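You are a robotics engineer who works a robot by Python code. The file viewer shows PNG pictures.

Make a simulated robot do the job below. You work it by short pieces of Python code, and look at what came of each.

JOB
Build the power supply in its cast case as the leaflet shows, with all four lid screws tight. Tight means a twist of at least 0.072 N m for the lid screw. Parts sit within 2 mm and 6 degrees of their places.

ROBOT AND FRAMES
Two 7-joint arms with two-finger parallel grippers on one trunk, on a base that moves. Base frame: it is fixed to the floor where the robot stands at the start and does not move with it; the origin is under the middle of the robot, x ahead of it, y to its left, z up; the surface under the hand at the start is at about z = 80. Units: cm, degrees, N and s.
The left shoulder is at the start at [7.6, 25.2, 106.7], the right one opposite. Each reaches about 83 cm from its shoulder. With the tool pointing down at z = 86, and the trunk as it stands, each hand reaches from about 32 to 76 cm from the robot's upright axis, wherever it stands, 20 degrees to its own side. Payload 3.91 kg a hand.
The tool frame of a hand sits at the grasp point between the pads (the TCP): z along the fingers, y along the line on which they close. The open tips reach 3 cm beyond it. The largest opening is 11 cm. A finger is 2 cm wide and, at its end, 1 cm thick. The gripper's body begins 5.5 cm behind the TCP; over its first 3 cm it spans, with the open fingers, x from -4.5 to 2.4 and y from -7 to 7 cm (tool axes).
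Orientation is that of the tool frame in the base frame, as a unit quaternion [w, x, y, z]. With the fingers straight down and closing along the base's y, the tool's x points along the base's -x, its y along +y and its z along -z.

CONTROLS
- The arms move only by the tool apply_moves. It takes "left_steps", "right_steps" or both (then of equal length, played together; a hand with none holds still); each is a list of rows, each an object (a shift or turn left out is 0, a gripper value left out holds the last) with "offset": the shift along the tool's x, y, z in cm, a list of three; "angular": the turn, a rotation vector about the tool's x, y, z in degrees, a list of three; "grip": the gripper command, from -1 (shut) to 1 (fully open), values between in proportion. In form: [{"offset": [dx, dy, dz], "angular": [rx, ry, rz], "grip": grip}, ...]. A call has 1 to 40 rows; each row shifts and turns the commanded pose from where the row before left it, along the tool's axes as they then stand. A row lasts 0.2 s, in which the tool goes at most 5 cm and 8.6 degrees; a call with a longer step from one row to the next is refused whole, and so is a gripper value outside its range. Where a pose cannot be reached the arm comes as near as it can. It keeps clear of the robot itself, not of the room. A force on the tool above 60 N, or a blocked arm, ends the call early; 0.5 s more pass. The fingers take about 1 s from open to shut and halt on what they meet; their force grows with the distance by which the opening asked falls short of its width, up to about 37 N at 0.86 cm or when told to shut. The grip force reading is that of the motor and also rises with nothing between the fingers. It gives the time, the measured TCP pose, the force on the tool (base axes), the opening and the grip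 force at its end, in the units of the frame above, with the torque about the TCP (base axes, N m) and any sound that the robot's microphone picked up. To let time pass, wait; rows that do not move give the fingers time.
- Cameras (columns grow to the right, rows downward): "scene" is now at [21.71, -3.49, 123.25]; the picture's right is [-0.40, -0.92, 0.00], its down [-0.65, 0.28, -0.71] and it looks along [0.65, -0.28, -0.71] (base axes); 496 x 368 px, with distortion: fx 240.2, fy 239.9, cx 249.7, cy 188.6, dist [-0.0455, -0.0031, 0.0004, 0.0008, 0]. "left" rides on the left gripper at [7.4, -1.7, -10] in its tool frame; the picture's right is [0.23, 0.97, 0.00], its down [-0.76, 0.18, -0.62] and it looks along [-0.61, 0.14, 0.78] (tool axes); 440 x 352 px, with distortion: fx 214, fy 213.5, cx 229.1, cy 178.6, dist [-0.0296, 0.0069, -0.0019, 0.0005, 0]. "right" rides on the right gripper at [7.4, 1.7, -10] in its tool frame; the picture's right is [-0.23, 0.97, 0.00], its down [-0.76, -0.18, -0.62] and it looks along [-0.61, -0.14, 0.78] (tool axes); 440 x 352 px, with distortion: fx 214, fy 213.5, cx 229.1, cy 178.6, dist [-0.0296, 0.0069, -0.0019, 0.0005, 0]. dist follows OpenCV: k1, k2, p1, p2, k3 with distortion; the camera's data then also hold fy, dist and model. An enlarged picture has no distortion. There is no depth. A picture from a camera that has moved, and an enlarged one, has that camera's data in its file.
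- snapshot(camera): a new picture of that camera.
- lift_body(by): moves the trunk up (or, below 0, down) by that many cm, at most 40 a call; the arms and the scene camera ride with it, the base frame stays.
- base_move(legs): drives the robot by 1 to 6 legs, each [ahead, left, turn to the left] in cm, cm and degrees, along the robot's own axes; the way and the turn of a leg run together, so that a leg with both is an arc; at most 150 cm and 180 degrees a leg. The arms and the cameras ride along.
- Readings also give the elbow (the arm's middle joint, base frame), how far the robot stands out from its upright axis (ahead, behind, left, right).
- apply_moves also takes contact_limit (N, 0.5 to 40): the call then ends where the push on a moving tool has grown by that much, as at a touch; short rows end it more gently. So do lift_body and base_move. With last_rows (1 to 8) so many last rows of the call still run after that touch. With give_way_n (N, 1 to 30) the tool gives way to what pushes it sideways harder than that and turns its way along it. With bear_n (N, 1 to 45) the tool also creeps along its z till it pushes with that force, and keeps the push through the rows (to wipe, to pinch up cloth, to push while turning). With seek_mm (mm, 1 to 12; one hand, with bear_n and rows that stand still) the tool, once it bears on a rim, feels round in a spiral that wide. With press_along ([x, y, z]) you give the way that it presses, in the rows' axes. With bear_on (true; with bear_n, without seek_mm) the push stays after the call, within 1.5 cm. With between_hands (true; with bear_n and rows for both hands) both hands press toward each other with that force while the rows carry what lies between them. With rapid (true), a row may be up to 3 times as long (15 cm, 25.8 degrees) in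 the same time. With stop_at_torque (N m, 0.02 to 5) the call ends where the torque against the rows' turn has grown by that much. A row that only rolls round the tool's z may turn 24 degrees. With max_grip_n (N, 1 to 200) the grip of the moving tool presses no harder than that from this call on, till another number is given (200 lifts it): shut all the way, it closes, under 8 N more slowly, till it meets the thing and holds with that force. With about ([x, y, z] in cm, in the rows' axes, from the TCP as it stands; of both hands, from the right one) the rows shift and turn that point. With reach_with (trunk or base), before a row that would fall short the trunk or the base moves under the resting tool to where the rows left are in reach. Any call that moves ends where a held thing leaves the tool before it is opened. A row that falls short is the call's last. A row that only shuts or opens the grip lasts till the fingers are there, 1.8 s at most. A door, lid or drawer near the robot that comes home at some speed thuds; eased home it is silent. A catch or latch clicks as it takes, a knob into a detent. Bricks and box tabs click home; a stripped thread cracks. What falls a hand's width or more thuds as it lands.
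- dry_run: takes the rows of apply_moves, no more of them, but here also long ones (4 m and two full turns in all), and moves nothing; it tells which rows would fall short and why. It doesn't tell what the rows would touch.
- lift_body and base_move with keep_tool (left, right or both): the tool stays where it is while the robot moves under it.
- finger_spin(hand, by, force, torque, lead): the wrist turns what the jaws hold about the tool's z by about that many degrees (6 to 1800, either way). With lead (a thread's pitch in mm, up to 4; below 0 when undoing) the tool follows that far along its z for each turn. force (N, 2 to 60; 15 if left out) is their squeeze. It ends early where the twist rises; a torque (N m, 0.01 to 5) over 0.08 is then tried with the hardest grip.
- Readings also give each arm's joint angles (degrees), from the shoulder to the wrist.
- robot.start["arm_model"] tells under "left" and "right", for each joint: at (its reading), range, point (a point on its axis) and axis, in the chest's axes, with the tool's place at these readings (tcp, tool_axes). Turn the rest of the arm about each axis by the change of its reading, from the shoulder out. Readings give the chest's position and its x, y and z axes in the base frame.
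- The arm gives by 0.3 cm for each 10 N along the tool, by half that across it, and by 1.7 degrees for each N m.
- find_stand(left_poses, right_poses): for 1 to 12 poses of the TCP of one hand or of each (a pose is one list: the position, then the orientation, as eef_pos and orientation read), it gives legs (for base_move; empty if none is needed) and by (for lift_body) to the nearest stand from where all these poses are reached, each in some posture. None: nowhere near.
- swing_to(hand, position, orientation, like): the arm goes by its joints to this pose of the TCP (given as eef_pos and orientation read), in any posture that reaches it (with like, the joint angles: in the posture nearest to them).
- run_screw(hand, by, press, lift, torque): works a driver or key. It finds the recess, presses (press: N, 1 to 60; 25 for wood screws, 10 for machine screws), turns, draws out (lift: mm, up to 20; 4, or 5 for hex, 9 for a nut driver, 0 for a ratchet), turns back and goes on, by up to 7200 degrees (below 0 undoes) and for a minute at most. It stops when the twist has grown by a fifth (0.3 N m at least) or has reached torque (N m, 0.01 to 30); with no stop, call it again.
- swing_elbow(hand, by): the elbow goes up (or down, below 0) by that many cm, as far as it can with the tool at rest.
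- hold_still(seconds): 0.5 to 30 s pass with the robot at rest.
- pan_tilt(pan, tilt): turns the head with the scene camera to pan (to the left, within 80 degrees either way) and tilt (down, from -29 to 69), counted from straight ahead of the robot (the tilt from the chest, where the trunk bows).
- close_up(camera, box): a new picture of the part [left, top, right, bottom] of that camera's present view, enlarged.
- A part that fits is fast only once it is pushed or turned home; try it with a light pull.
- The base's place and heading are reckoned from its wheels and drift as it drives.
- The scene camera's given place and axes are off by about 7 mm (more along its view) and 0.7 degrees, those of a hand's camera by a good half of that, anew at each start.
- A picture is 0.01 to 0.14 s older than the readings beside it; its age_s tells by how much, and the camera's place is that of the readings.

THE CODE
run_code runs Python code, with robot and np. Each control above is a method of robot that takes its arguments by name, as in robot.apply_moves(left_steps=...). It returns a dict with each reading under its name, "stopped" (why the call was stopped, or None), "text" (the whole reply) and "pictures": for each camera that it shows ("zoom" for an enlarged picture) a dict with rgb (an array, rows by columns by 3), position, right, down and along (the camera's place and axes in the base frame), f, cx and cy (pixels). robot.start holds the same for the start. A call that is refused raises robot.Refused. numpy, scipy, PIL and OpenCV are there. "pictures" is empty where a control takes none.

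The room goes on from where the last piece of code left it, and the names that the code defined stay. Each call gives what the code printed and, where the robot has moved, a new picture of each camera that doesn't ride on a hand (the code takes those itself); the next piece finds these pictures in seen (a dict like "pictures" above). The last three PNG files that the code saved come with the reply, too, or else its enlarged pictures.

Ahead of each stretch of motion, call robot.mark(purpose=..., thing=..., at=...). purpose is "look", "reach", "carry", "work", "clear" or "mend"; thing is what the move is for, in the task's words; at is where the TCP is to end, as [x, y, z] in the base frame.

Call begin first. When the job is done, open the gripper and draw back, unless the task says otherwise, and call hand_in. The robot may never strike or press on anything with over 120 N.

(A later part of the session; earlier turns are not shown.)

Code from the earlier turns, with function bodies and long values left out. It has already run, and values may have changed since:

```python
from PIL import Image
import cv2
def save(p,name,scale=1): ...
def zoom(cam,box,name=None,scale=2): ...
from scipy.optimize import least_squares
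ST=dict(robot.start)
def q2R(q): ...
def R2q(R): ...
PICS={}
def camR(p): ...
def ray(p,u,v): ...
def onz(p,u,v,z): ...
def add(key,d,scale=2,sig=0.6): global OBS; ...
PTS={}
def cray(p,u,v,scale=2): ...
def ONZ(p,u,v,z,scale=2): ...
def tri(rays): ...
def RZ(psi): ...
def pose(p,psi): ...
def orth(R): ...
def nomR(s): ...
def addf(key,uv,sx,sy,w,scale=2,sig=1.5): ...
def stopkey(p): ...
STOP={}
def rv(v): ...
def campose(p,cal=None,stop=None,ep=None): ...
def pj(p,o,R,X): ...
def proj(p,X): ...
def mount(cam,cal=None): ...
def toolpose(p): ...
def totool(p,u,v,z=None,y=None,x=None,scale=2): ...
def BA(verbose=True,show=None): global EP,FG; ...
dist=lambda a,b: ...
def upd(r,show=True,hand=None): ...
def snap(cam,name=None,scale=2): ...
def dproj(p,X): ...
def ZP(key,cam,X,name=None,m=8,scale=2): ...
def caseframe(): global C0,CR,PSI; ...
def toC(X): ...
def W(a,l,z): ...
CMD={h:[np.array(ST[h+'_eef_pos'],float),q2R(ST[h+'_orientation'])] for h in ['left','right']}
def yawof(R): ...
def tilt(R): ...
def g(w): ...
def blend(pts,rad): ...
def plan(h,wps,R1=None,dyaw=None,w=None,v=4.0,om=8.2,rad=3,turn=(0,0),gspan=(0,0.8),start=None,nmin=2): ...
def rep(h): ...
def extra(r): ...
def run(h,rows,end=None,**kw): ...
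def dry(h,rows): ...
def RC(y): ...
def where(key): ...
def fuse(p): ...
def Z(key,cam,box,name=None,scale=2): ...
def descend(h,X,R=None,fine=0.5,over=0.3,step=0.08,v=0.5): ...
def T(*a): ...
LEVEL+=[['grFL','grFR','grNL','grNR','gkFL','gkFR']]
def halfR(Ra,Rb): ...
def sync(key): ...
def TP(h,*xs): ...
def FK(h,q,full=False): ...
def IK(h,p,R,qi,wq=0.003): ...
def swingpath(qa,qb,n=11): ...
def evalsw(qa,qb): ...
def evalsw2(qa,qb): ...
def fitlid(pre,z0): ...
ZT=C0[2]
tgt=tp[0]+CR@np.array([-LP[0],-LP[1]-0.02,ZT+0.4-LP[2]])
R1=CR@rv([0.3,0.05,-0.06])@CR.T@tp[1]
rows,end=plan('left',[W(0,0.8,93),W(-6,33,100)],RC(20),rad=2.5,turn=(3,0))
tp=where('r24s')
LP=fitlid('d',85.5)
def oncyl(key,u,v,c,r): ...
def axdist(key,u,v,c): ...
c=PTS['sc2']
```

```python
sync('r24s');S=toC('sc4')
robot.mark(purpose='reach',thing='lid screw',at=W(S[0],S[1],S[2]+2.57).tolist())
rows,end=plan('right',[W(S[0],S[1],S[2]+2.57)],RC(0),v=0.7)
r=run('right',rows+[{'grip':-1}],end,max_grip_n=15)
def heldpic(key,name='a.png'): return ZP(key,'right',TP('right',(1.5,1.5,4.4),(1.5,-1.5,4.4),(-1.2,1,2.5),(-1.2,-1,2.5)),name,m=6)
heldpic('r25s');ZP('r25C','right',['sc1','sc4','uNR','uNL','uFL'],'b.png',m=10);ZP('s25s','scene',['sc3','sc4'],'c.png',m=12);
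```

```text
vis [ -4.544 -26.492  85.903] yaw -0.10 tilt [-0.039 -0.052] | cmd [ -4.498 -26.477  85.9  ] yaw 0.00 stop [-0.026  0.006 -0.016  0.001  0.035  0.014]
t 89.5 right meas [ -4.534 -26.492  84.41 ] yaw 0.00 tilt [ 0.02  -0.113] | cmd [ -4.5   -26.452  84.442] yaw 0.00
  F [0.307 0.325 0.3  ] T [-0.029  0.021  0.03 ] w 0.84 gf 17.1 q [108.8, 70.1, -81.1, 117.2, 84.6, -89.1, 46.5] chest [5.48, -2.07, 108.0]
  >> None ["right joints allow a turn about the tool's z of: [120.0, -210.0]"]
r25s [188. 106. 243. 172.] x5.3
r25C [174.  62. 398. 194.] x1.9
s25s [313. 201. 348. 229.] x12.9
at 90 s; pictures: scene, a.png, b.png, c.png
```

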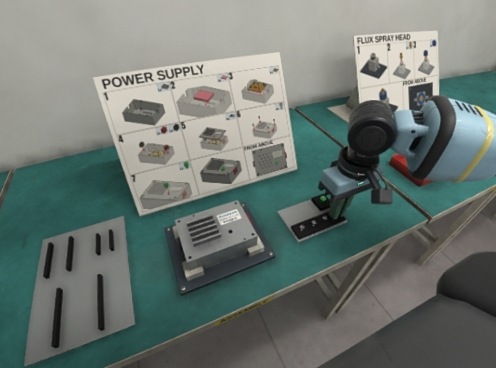

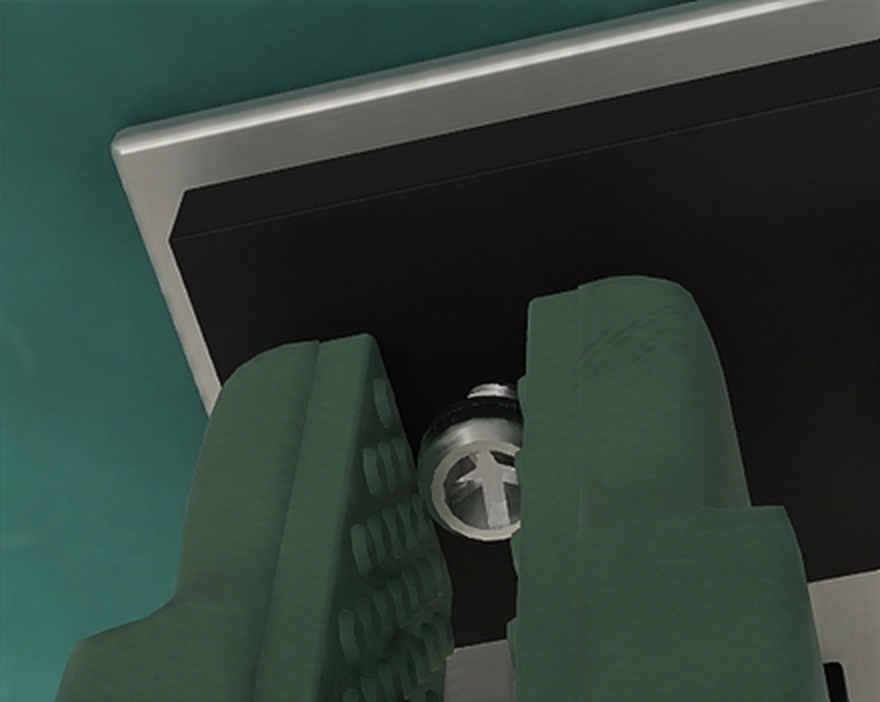

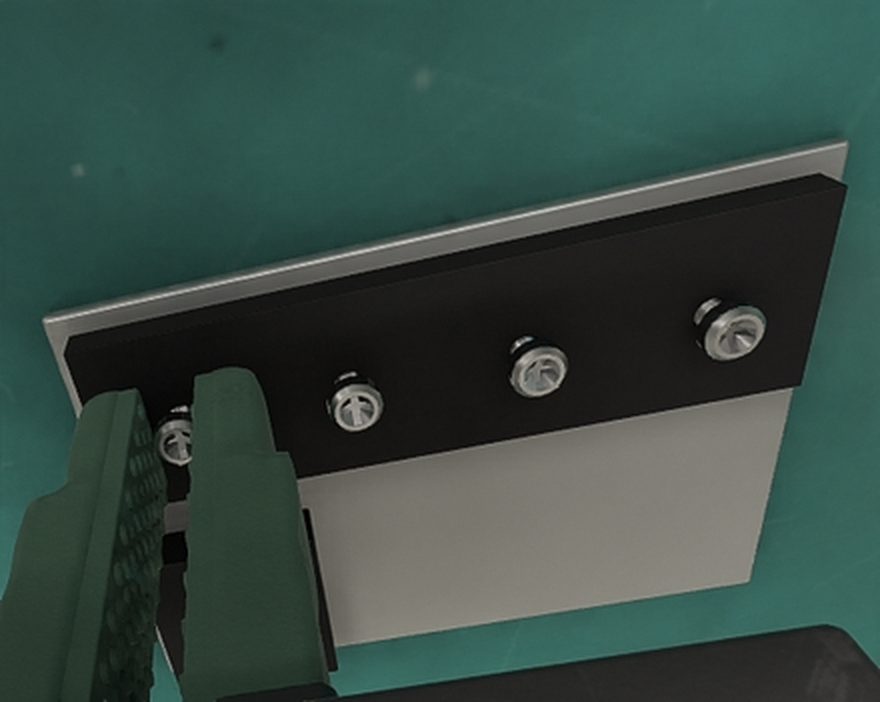

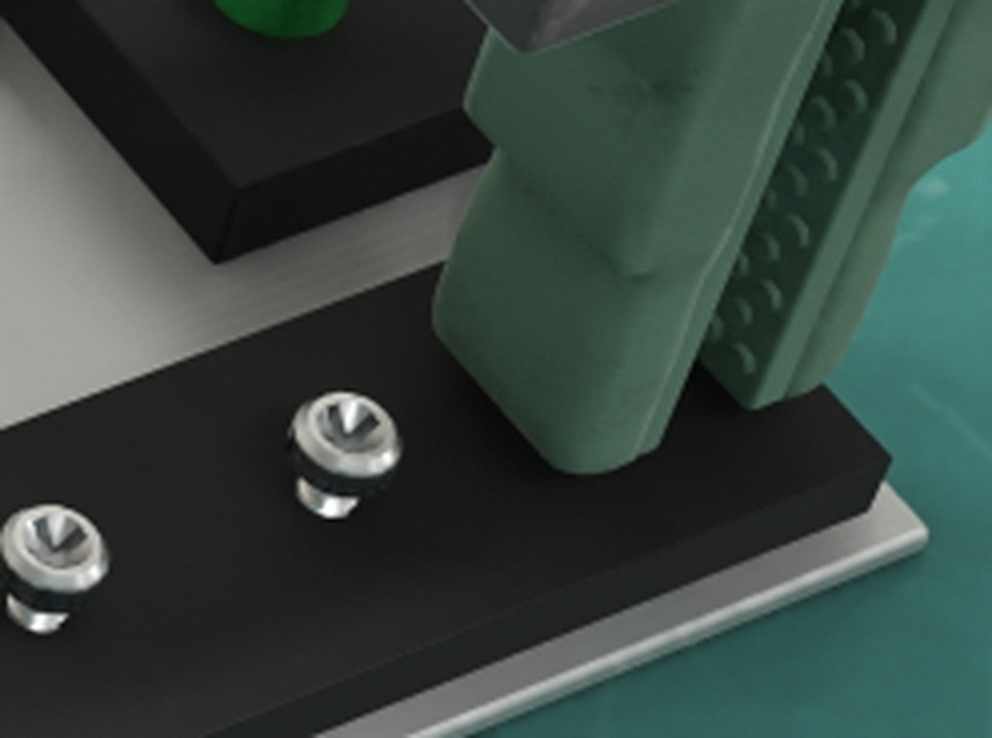

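```python
add('r25C',dict(sc3=(357.5,411),sc2=(541,374.5),sc1=(740,336),uNR=(43,319),uNL=(848,142),uFL=(749,582)),sig=0.7)
BA(False);caseframe();tp=sync('r25s');print(tp[1].T@(PTS['sc4']-tp[0]),totool('r25s',485,491,z=tp[0][2]-PTS['sc4'][2]))
here=toC(CMD['right'][0])
r1,e=plan('right',[W(here[0],here[1],85.8)],v=0.8)
r2,end=plan('right',[W(here[0],here[1],91.5),W(4.3,-6,92),W(4.3,-6,90.25)],RC(-10),rad=[4,1.6],start=e,v=3.5)
rows=r1[:-1]+[{'offset':(np.array(r1[-1]['offset'])+r2[0]['offset']).tolist(),'angular':r2[0]['angular']}]+r2[1:]+[{}]
if 'every row' in dry('right',rows):
    robot.mark(purpose='carry',thing='lid screw',at=W(4.3,-6,89).tolist())
    r=run('right',rows,end)
    heldpic('r26s');ZP('r26lid','right',['dNR','dNL','dFR','dpF','fFR'],'b.png',m=10);ZP('s26s','scene',['dFR','fFR',W(4.3,-6,88),'dH'],'c.png',m=8)
```

```text
vis [ -4.524 -26.49   84.468] yaw -0.02 tilt [-0.058 -0.067] | cmd [ -4.505 -26.453  84.442] yaw -0.01 stop [-0.039 -0.008 -0.053 -0.003  0.086  0.013]
[-0.026  0.047  2.584] [-0.043 -0.026  2.584]
15 rows: every row is in reach
t 92.7 right meas [ 4.186 -5.961 90.22 ] yaw -9.62 tilt [ 0.01  -0.114] | cmd [ 4.3  -6.   90.25] yaw -10.00
  F [ 0.128 -0.06  -0.4  ] T [-0.051  0.024  0.04 ] w 0.83 gf 16.8 q [116.6, 32.3, -79.7, 96.7, 86.6, -98.2, 73.1] chest [5.44, -2.04, 108.13]
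  >> None ["right joints allow a turn about the tool's z of: [100.0, -240.0]"]
r26s [189. 108. 244. 175.] x5.3
Traceback (most recent call last):
  File "code59", line 10, in <module>
    heldpic('r26s');ZP('r26lid','right',['dNR','dNL','dFR','dpF','fFR'],'b.png',m=10);ZP('s26s','scene',['dFR','fFR',W(4.3,-6,88),'dH'],'c.png',m=8)
                    ~~^^^^^^^^^^^^^^^^^^^^^^^^^^^^^^^^^^^^^^^^^^^^^^^^^^^^^^^^^^^^^^^
  File "code15", line 12, in ZP
    X=np.array([PTS[x] if isinstance(x,str) else x for x in X],float)
                ~~~^^^
KeyError: 'dpF'
at 93 s; pictures: scene, a.png
```

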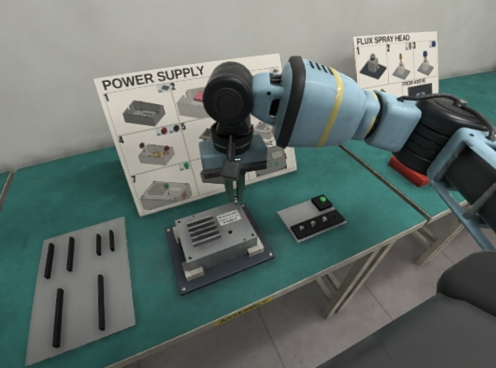

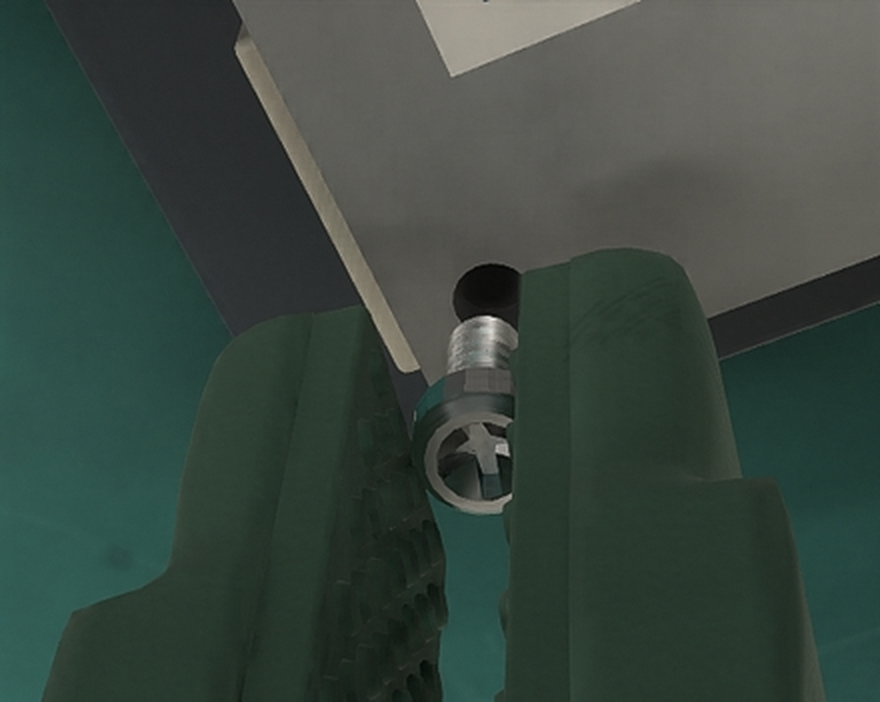

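```python
ZP('r26lid','right',['dNR','dNL','dFR','dFR','pinF','fFR'],'b.png',m=10);ZP('s26s','scene',['dFR','fFR',W(4.3,-6,88),'dH'],'c.png',m=8);
```

```text
r26lid [146.   0. 425. 159.] x1.5
s26s [222. 188. 251. 240.] x7.0
at 93 s; pictures: b.png, c.png
```

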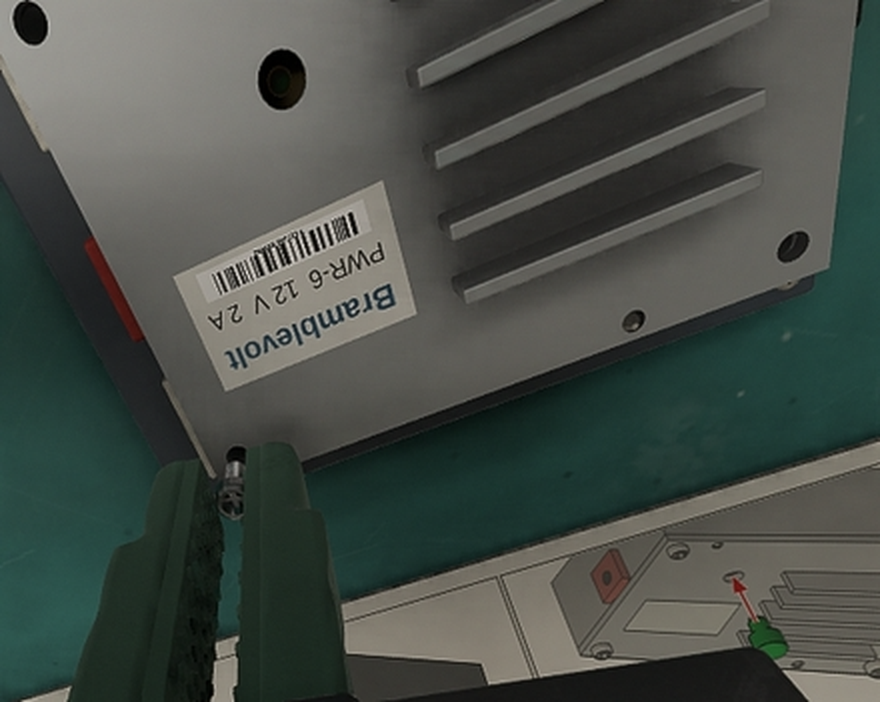

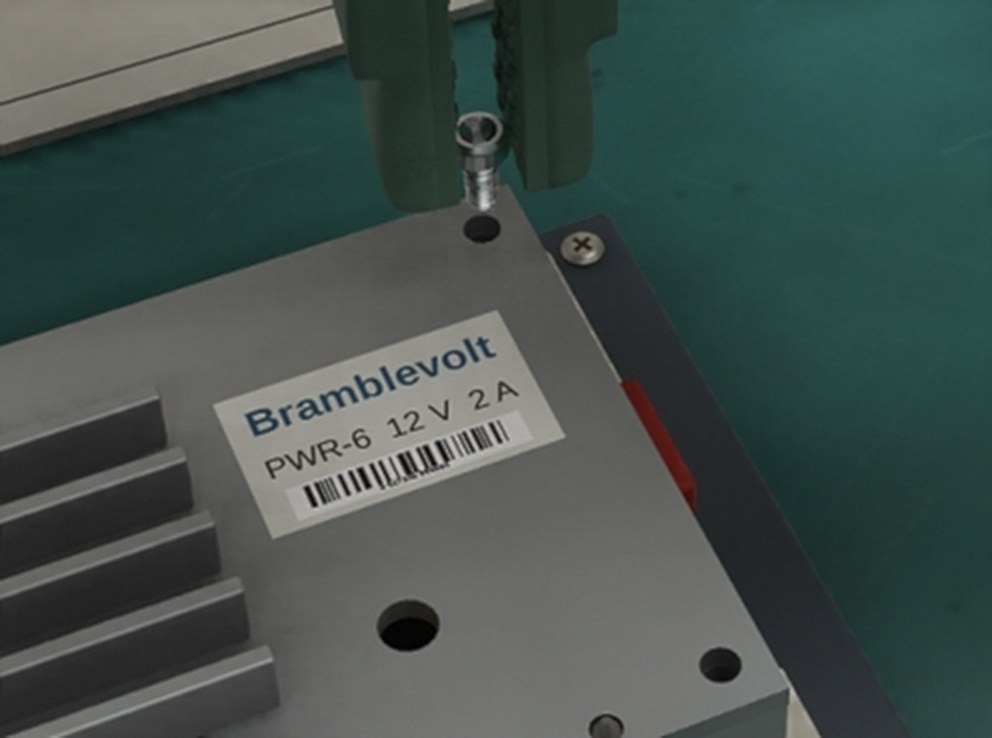

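```python
add('r26lid',dict(dNR=(30.5,22.5),dH=(282,79.5),dFL=(793.5,246),dpF=(633.5,321),labNR=(173,277),labNL=(383.5,180.5),labFR=(225,391),labFL=(416.5,315)),sig=0.6)
add('r26s',dict(dFR=(492,298.5),labFR=(451,77),x26=(479,464)),sig=0.9)
add('s26s',dict(dFR=(482,229),fFR=(583,244),dH=(408.5,625.5),dNR=(720.5,664.5),x26=(478.5,129),labFL=(213,404),labFR=(497,310),labNR=(566,436),labNL=(272,538)),sig=0.7)
add('s24case',dict(labFL=(477,131),labFR=(633,82),labNR=(668,150),labNL=(509,204)),sig=0.7)
add('l23lid',dict(labFR=(281,86),labNR=(443,133),labNL=(369,393),labFL=(237,363)),sig=0.8)
LEVEL[-1]+=['labFL','labFR','labNL','labNR']
BA();caseframe();tp=where('r26s')
for n in ['x26','dFR','cFR']: print(n,toC(n),tp[1].T@(PTS[n]-tp[0]))
def overlay(key,circs,name,crop=None,scale=4):
    p=PICS[key];im=cv2.resize(np.ascontiguousarray(p['rgb']).astype(np.uint8),None,fx=scale,fy=scale,interpolation=cv2.INTER_CUBIC)
    th=np.linspace(0,2*np.pi,24,endpoint=False);allp=[]
    for c,r in circs:
        uv=(proj(p,c+r*np.stack([np.cos(th),np.sin(th),0*th],1))+.5)*scale-.5;allp.append(uv)
        for u,v in uv: cv2.circle(im,(int(round(u)),int(round(v))),1,(255,60,60),-1)
    m=np.concatenate(allp).mean(0).astype(int);h=crop or 250
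    im=im[max(m[1]-h,0):m[1]+h,max(m[0]-h,0):m[0]+h];Image.fromarray(im).resize((im.shape[1]*3//2,im.shape[0]*3//2)).save(name)
X=PTS['x26'];cs=[(X,.36),(X-[0,0,1.6],.22),(PTS['dFR'],.29)]
overlay('r26s',cs,'a.png',300);overlay('s26s',cs,'b.png',200)
```

```text
chi2 326.8 1348 528 {'scene': array([ 0.069,  0.716,  0.006,  0.581,  0.391, -0.073]), 'left': array([-0.454,  0.085,  0.242,  0.226,  0.112, -0.356]), 'right': array([ 0.53 ,  0.01 ,  0.405,  0.418,  0.299, -0.35 ])} EP [-0.063 -0.029  0.133] FG [0.981 0.07  2.989]
  outlier ('s0A', 'pNR') [-1.7    0.606]
  outlier ('r0A', 'pNR') [0.379 2.42 ]
  outlier ('l0case', 'bFL') [-2.653  0.054]
vis [ 4.254 -5.951 90.279] yaw -9.71 tilt [-0.066 -0.059] | cmd [ 4.304 -6.    90.25 ] yaw -10.00 stop [ 0.055 -0.024  0.023 -0.015 -0.07   0.035]
x26 [ 4.341 -6.004 87.622] [-0.097 -0.035  2.656]
dFR [ 4.262 -5.949 85.544] [-0.011  0.009  4.735]
cFR [ 4.296 -5.995 85.138] [-0.053 -0.031  5.141]
at 93 s; pictures: a.png, b.png
```

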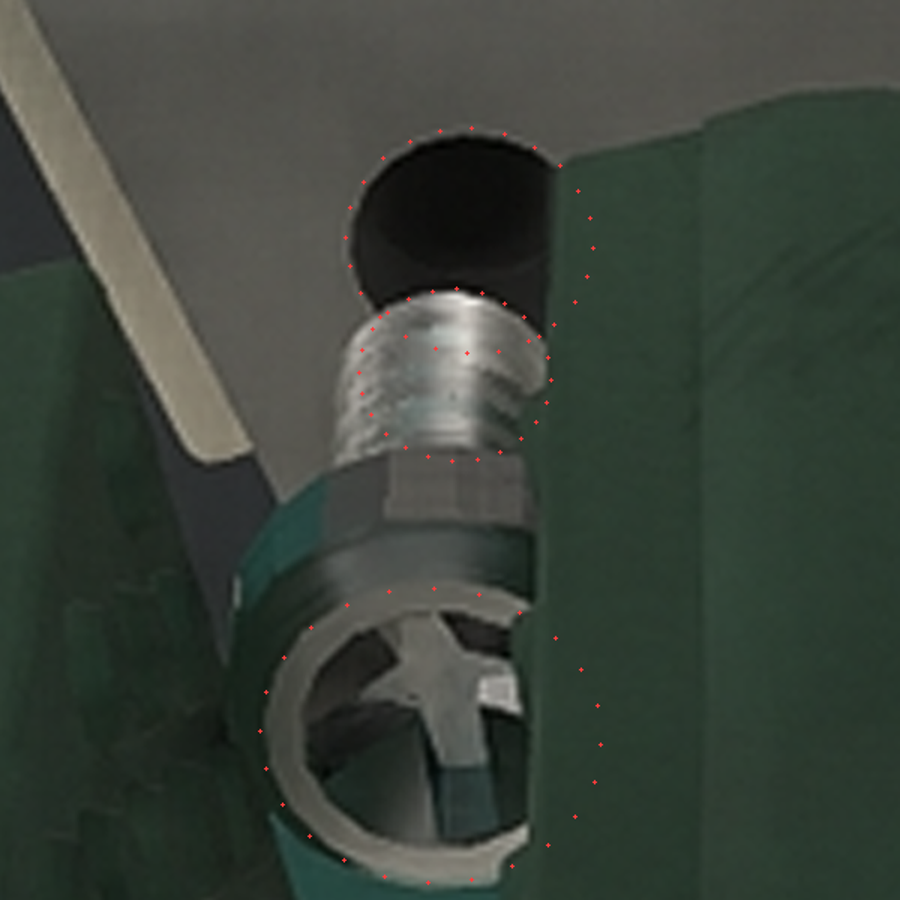

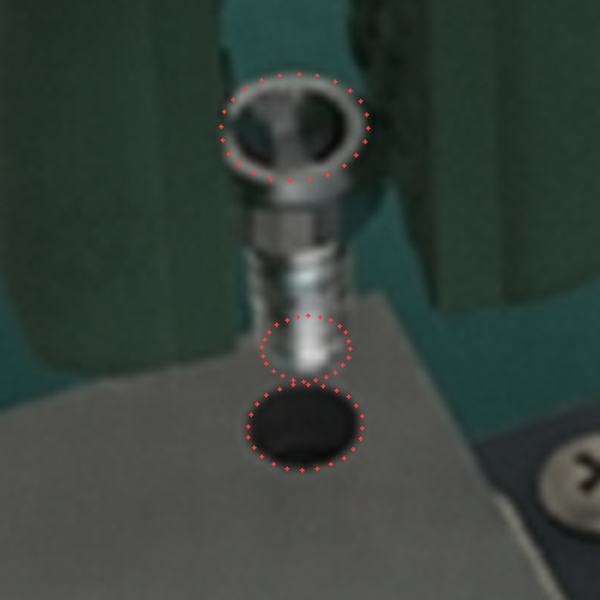

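```python
sync('r26s');h=toC(CMD['right'][0])
r1,e=plan('right',[W(h[0]-0.055,h[1]+0.055,h[2]-0.3)],RC(-10),v=0.2)
r2,end=plan('right',[W(h[0]-0.055,h[1]+0.055,h[2]-1.65)],v=0.12,start=e)
r=run('right',r1+r2,end,contact_limit=4);print(len(r1),len(r2))
heldpic('r27s');ZP('r27lid','right',['dH','dFL','dFR','labNR'],'b.png',m=10);ZP('s27s','scene',['dFR','fFR',W(4.3,-6,88),'dH'],'c.png',m=8);
```

```text
vis [ 4.254 -5.951 90.279] yaw -9.71 tilt [-0.066 -0.059] | cmd [ 4.304 -6.    90.25 ] yaw -10.00 stop [ 0.055 -0.024  0.023 -0.015 -0.07   0.035]
t 96.8 right meas [ 4.183 -5.825 88.91 ] yaw -10.12 tilt [0. 0.] | cmd [ 4.183 -5.825 88.91 ] yaw -10.12
  F [0.88  0.214 0.4  ] T [0. 0. 0.] w 0.83 gf 17.2 q [115.9, 32.6, -81.1, 96.8, 85.9, -96.4, 73.5] chest [5.43, -2.04, 108.18]
  >> stopped in row 18 (right hand): the force on the tool changed by as much as was asked; the commanded pose now lies on the row's line, as far along as the tool got ["right joints allow a turn about the tool's z of: [100.0, -240.0]", "stopped in row 18 (right hand): the force on the tool changed by as much as was asked; the commanded pose now lies on the row's line, as far along as the tool got"]
4 15
r27s [191. 106. 247. 173.] x5.2
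r27lid [188.   5. 425. 155.] x1.8
s27s [222. 188. 251. 240.] x7.0
at 97 s; pictures: scene, a.png, b.png, c.png
```

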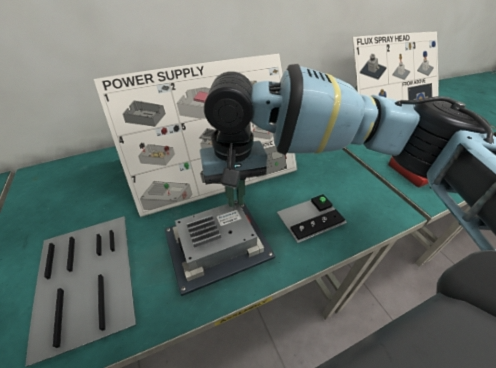

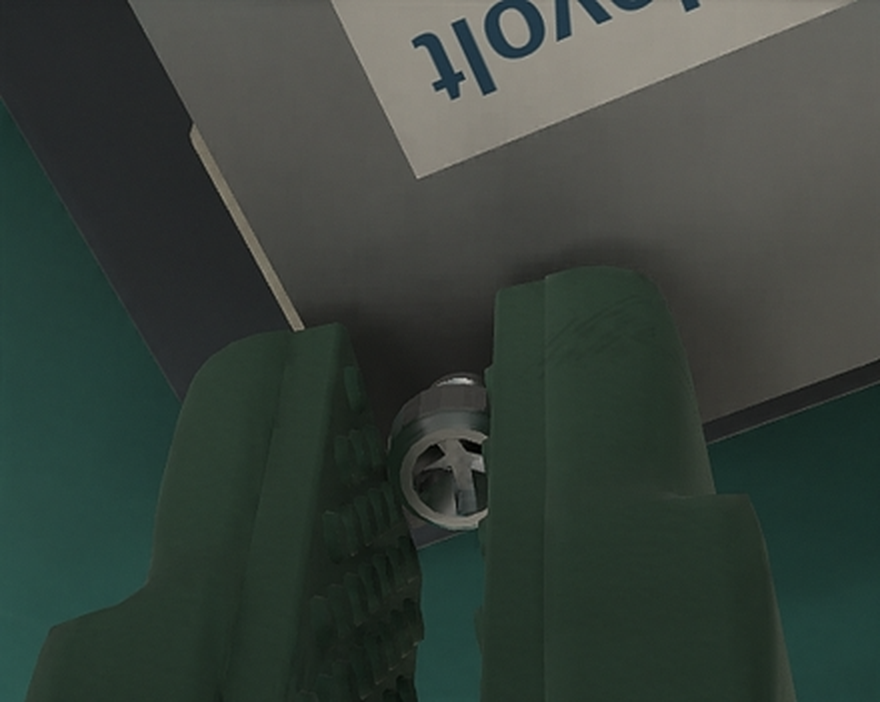

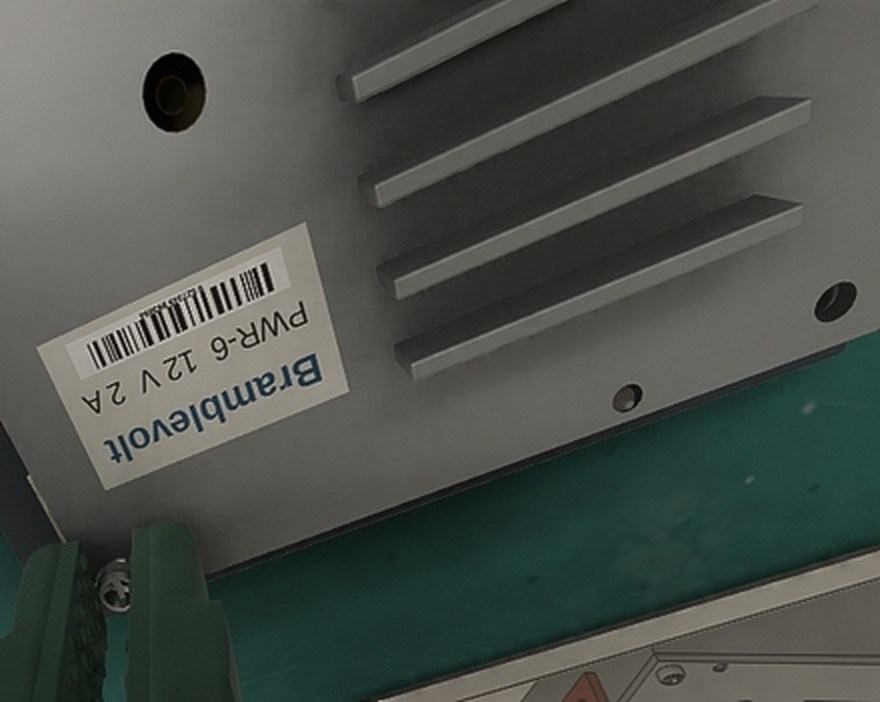

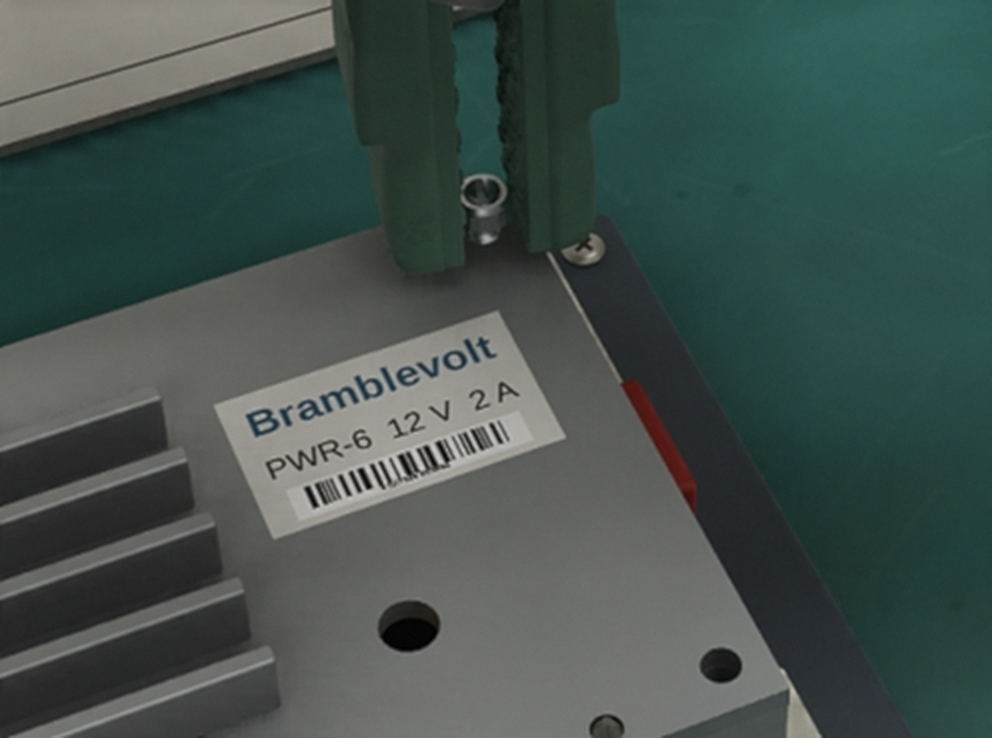

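```python
add('r27lid',dict(dH=(174,92),dFL=(835.5,301.5),dpF=(627.5,398),labNR=(36,347),labNL=(305,222),labFR=(106,491),labFL=(349.5,391)),sig=0.6)
add('r27s',dict(labFR=(417.5,179.5),x27=(454.5,478)),sig=0.9)
add('s27s',dict(fFR=(584,244),dH=(409,626),dNR=(721,665),x27=(484,191.5),labFL=(214,404.5),labFR=(498,310.5),labNR=(567,436.5),labNL=(273,538.5)),sig=0.7)
BA();caseframe();tp=where('r27s');ZL=np.mean([PTS[n][2] for n in ['dFR','dNR','dH','dFL']]);print('lid',ZL)
for n in ['x27','dFR']: print(n,toC(n),tp[1].T@(PTS[n]-tp[0]))
```

```text
chi2 330.9 1394 543 {'scene': array([ 0.067,  0.718,  0.009,  0.581,  0.391, -0.075]), 'left': array([-0.453,  0.086,  0.244,  0.229,  0.11 , -0.357]), 'right': array([ 0.529,  0.012,  0.408,  0.426,  0.301, -0.348])} EP [-0.063 -0.028  0.133] FG [0.981 0.069 2.989]
  outlier ('s0A', 'pNR') [-1.699  0.608]
  outlier ('r0A', 'pNR') [0.38  2.419]
  outlier ('l0case', 'bFL') [-2.655  0.053]
vis [ 4.252 -5.966 88.927] yaw -10.21 tilt [-0.016 -0.072] | cmd [ 4.184 -5.827 88.91 ] yaw -10.12 stop [ 0.014 -0.042  0.005 -0.001 -0.024 -0.013]
lid 85.53943576839646
x27 [ 4.302 -6.005 86.31 ] [-0.056 -0.026  2.616]
dFR [ 4.258 -5.947 85.54 ] [-0.003  0.024  3.386]
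at 97 s; pictures: none, as the robot has not moved
```

```python
robot.mark(purpose='work',thing='lid screw',at=W(4.3,-6,88.6).tolist())
r=upd(robot.finger_spin(hand='right',by=720,force=15,torque=0.13,lead=0.75),show=False);rep('right');extra(r)
heldpic('r28s');ZP('r28lid','right',['dH','dFL','dFR','labNR','dNR'],'b.png',m=10);ZP('s28s','scene',['dFR','fFR',W(4.3,-6,88),'dH'],'c.png',m=8);
```

```text
t 125.5 right meas [ 4.291 -5.915 88.86 ] yaw -10.82 tilt [ 0.256 -0.324] | cmd [ 4.184 -5.827 88.91 ] yaw -10.12
  F [ 0.334 -0.623  0.5  ] T [0.003 0.022 0.01 ] w 1.58 gf 0.0 q [96.7, 25.6, -54.2, 97.0, 68.0, -115.4, 69.6] chest [5.44, -2.04, 108.15]
  >> None ['left_mean force: [0.07, 0.21, -0.34]', 'right_mean force: [-0.27, -0.16, -0.01]', 'fingers rolled: 720.0', 'strokes: 5']
r28s [190. 107. 246. 173.] x5.3
r28lid [135.   0. 426. 154.] x1.5
s28s [222. 188. 251. 240.] x7.0
at 126 s; pictures: scene, a.png, b.png, c.png
```

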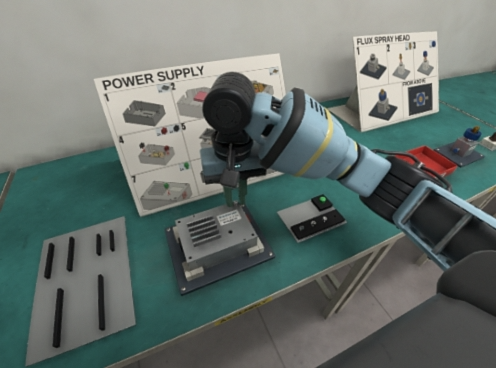

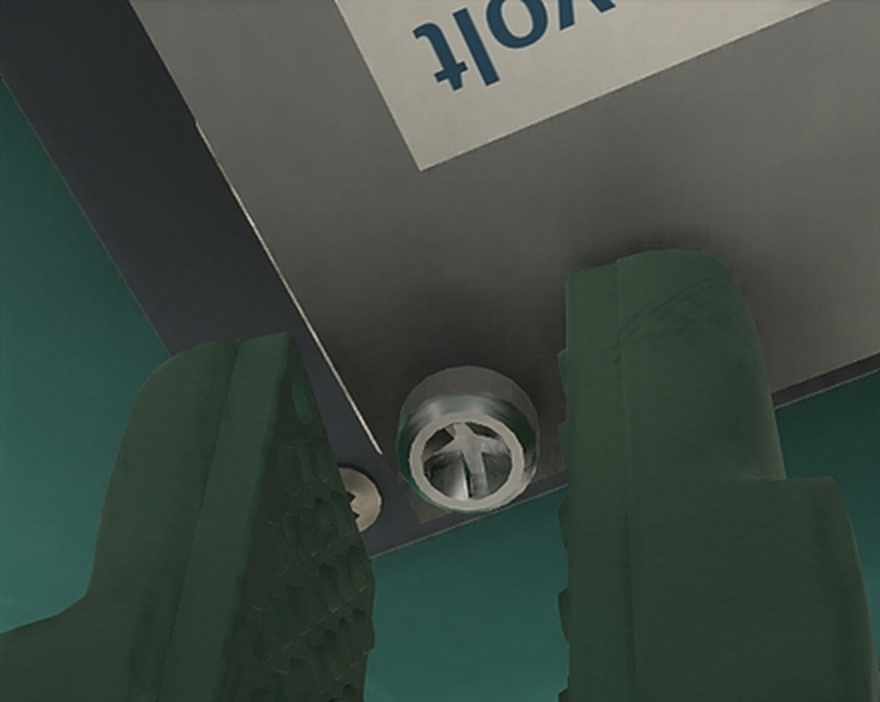

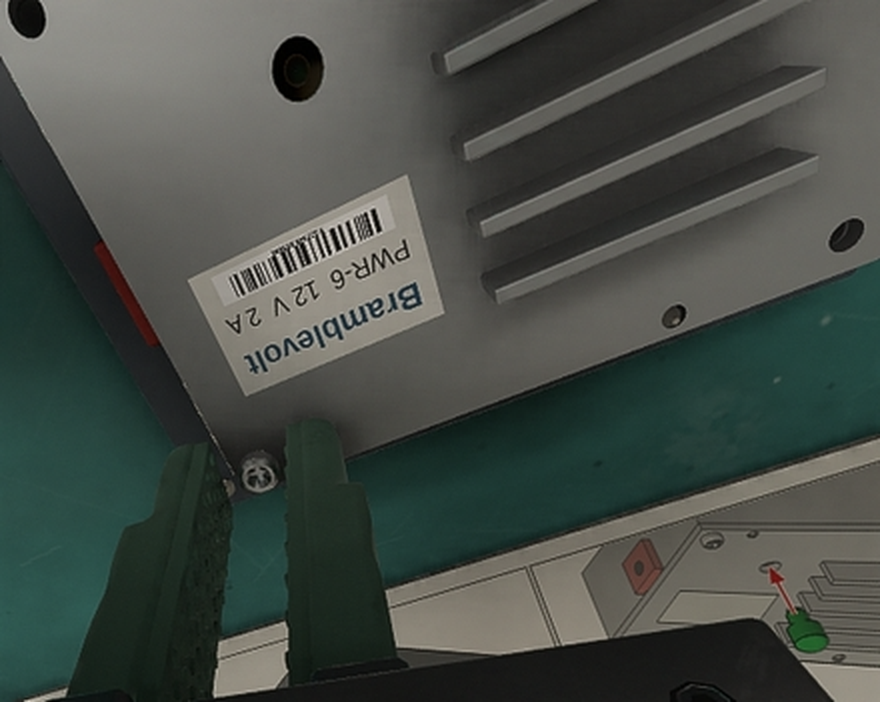

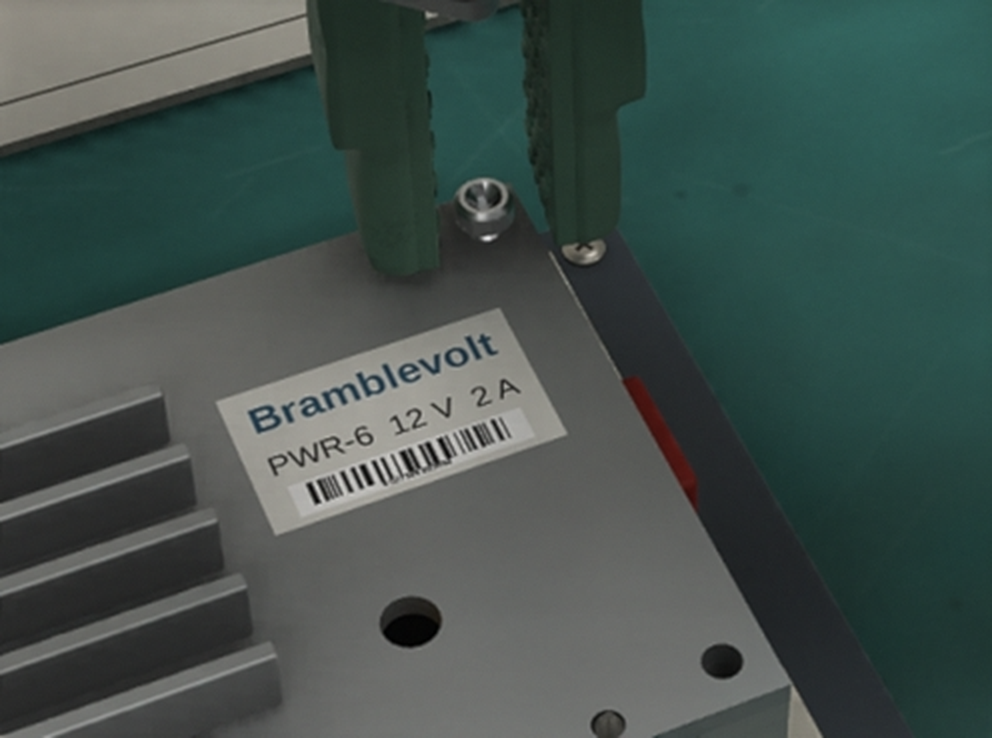

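```python
def loc(d,scale=2):
    ks=list(d);p0=PICS[ks[0]];sk=stopkey(p0)
    def f(s):
        r=[s/np.array([.12,.12,.08,.15,.15,.4])]
        for k in ks:
            p=PICS[k];o,R=campose(p,stop={sk:s})
            for n,uv in d[k].items(): r.append((pj(p,o,R,PTS[n])-((np.array(uv)+.5)/scale-.5))/0.4)
        return np.concatenate(r)
    s=least_squares(f,np.zeros(6));STOP[sk]=s.x;print('loc',ks,s.x,'max res px %.2f'%(np.abs(s.fun[6:]).max()*.4))
loc({'r28lid':dict(dNR=(27,17),dH=(298,69),dFL=(846.5,235),dpF=(674.5,316),labNR=(187.5,280),labNL=(408,174),labFR=(246,396),labFL=(445,313.5)),'r28s':dict(labFR=(421,172))})
loc({'s28s':dict(dH=(410.5,621.5),dNR=(722,661),labFL=(215.5,402),labFR=(500,308),labNR=(568,433),labNL=(275,535))})
tp=where('r28s');X,e=T(('r28s',467,462),('s28s',484.5,195.5));print(X,e,'above lid',X[2]-ZL,'in tool',tp[1].T@(W(*X)-tp[0]))
print(toC(ST['right_elbow']))
```

```text
loc ['r28lid', 'r28s'] [-0.019  0.022 -0.049  0.03   0.058 -0.155] max res px 0.60
loc ['s28s'] [-0.054  0.028 -0.006  0.013 -0.037  0.027] max res px 0.39
vis [ 4.287 -5.974 88.852] yaw -10.89 tilt [ 0.385 -0.332] | cmd [ 4.184 -5.827 88.91 ] yaw -10.12 stop [-0.019  0.022 -0.049  0.03   0.058 -0.155]
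[ 4.319 -5.988 86.156] [0. 0.] above lid 0.6165415846708555 in tool [-0.014  0.005  2.696]
[-12.69  -28.382  95.65 ]
at 126 s; pictures: none, as the robot has not moved
```

```python
r=upd(robot.finger_spin(hand='right',by=1260,force=15,torque=0.13,lead=0.9),show=False);rep('right');extra(r)
heldpic('r29s');ZP('r29lid','right',['dH','dFL','dFR','labNR','dNR'],'b.png',m=10);ZP('s29s','scene',['dFR','fFR',W(4.3,-6,88),'dH'],'c.png',m=8);
```

```text
t 185.3 right meas [ 4.201 -5.991 88.76 ] yaw 74.45 tilt [ 0.2   -0.966] | cmd [ 4.184 -5.827 88.91 ] yaw -10.12
  F [ 0.334 -0.623 -0.5  ] T [-0.007  0.019 -0.01 ] w 1.54 gf 0.1 q [101.5, 28.0, -61.4, 96.7, 72.9, -110.7, -13.6] chest [5.44, -2.04, 108.14]
  >> the twist at the wrist rose to the torque asked for ['left_mean force: [0.19, 0.06, 0.5]', 'right_mean force: [0.25, 0.45, 0.05]', 'fingers rolled: 1235.0', 'strokes: 10', 'stopped: the twist at the wrist rose to the torque asked for']
r29s [190. 107. 246. 174.] x5.2
r29lid [212.  75. 362. 252.] x2.0
s29s [222. 188. 251. 240.] x7.0
at 185 s; pictures: scene, a.png, b.png, c.png
```

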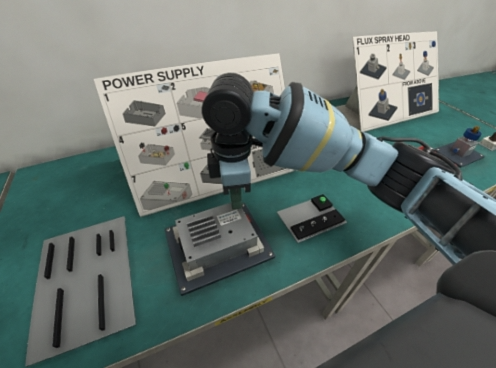

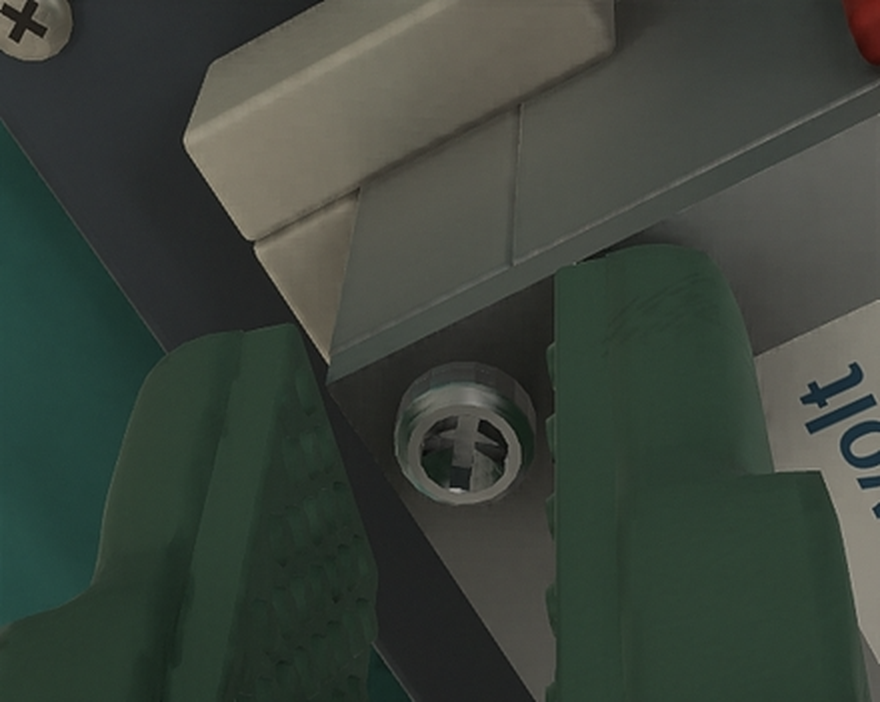

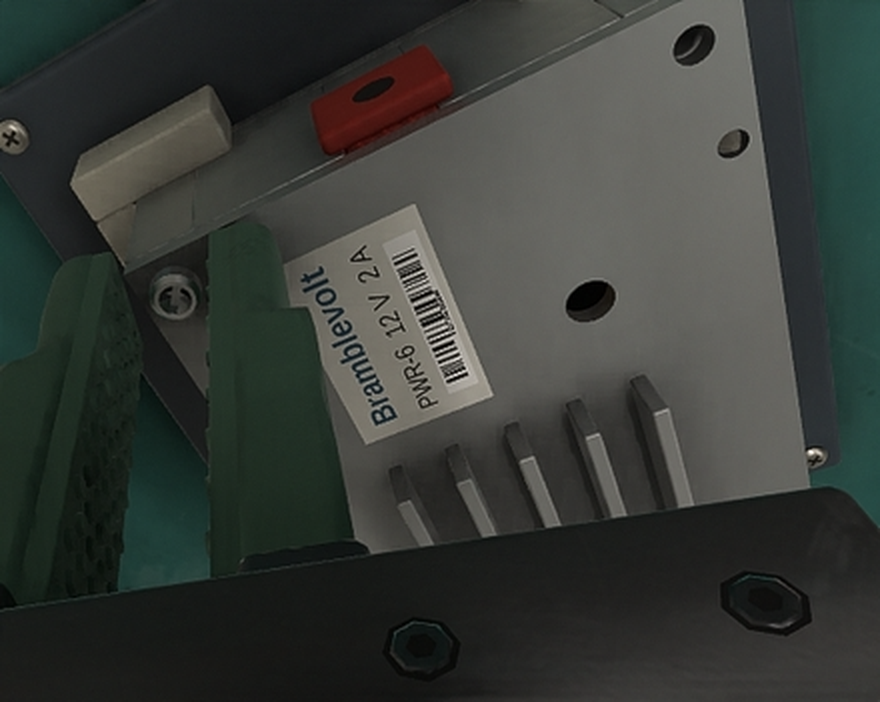

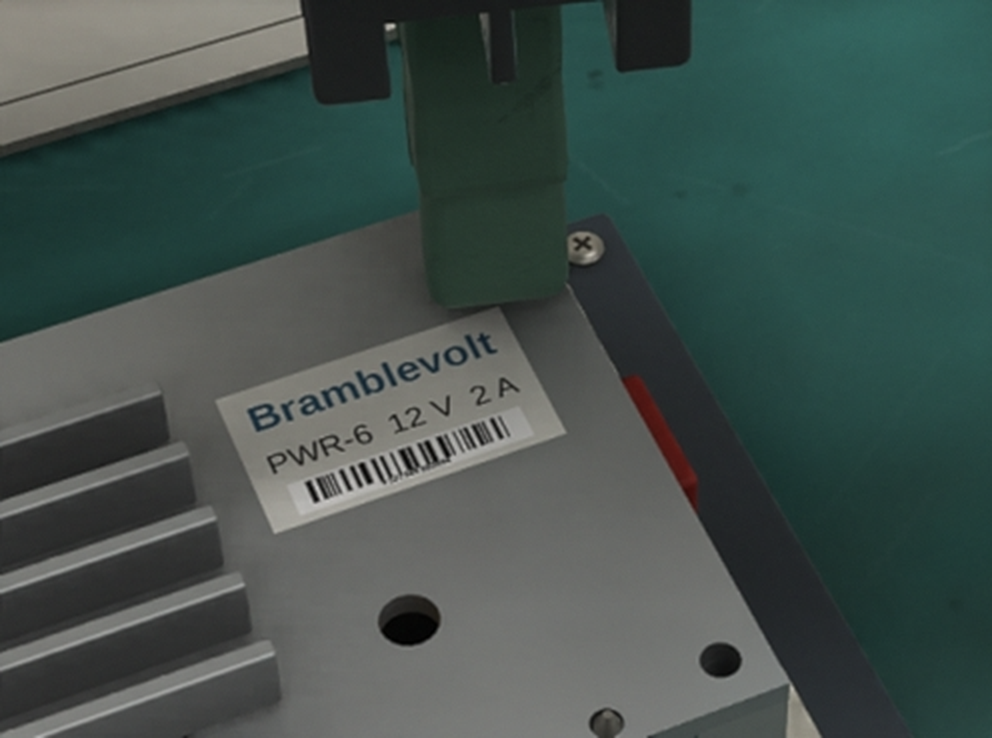

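```python
loc({'r29lid':dict(dNR=(694,44.5),dH=(590.5,300.5),dpN=(733.5,143),labNR=(414,203.5),labNL=(494,397),labFL=(366,446)),})
tp=where('r29s')
def headz(key,u,v,xy):
    o,d=cray(key,u,v);c=W(xy[0],xy[1],0);t=(c-o)[:2]@d[:2]/(d[:2]@d[:2]);X=o+t*d;return toC(X)
X=headz('r29s',463.5,454,(4.31,-5.99));print(X,'above lid',X[2]-ZL,'in tool',tp[1].T@(W(*X)-tp[0]),'tips above lid',tp[0][2]-2.99-ZL)
c=W(*X);print('side',oncyl('r29s',466,384,c,.45),oncyl('r29s',467,361,c,.45))
```

```text
loc ['r29lid'] [ 0.004  0.012 -0.073 -0.024  0.108 -0.176] max res px 0.52
vis [ 4.268 -5.985 88.669] yaw 74.28 tilt [ 0.04  -0.999] | cmd [ 4.184 -5.827 88.91 ] yaw -10.12 stop [ 0.004  0.012 -0.073 -0.024  0.108 -0.176]
[ 4.292 -5.978 85.887] above lid 0.34753277300997354 in tool [-0.059 -0.006  2.782] tips above lid 0.13981745716101557
side -0.09769196840842653 -0.407585491757942
at 185 s; pictures: none, as the robot has not moved
```

```python
CMD['right']=[tp[0],q2R(ST['right_orientation'])];h=toC(tp[0]);S=toC('sc1')
rows,end=plan('right',[W(h[0],h[1],91),W(S[0],S[1],90.3),W(S[0],S[1],85.8)],RC(45),w=2.0,rad=[1.6,3],turn=(1,1),v=3.3,gspan=(0.3,0.8))
rows+=[{}]
if 'every row' in dry('right',rows):
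    robot.mark(purpose='reach',thing='lid screw',at=W(S[0],S[1],84.45).tolist())
    r=run('right',rows,end)
    ZP('r30s','right',['sc1'],'a.png',m=28)
    ZP('r30C','right',['sc1','sc3','uNL','uFL'],'b.png',m=12)
    ZP('s30s','scene',['dFR','fFR',W(4.3,-6,88),'dH'],'c.png',m=8);print(toC(ST['right_elbow']))
```

```text
10 rows: every row is in reach
t 187.4 right meas [ -4.463 -17.346  85.79 ] yaw 44.63 tilt [ 0.158 -0.036] | cmd [ -4.495 -17.461  85.8  ] yaw 45.00
  F [-0.974 -0.249  0.3  ] T [0.006 0.013 0.02 ] w 2.06 gf 0.1 q [104.4, 57.1, -73.9, 120.3, 82.6, -95.9, 16.7] chest [5.47, -1.91, 108.22]
  >> None ["right joints allow a turn about the tool's z of: [150.0, -190.0]"]
r30s [192. 115. 248. 171.] x6.2
r30C [126.  86. 270. 211.] x2.8
s30s [222. 188. 251. 240.] x7.0
[-21.855 -42.858 101.86 ]
at 187 s; pictures: scene, a.png, b.png, c.png
```

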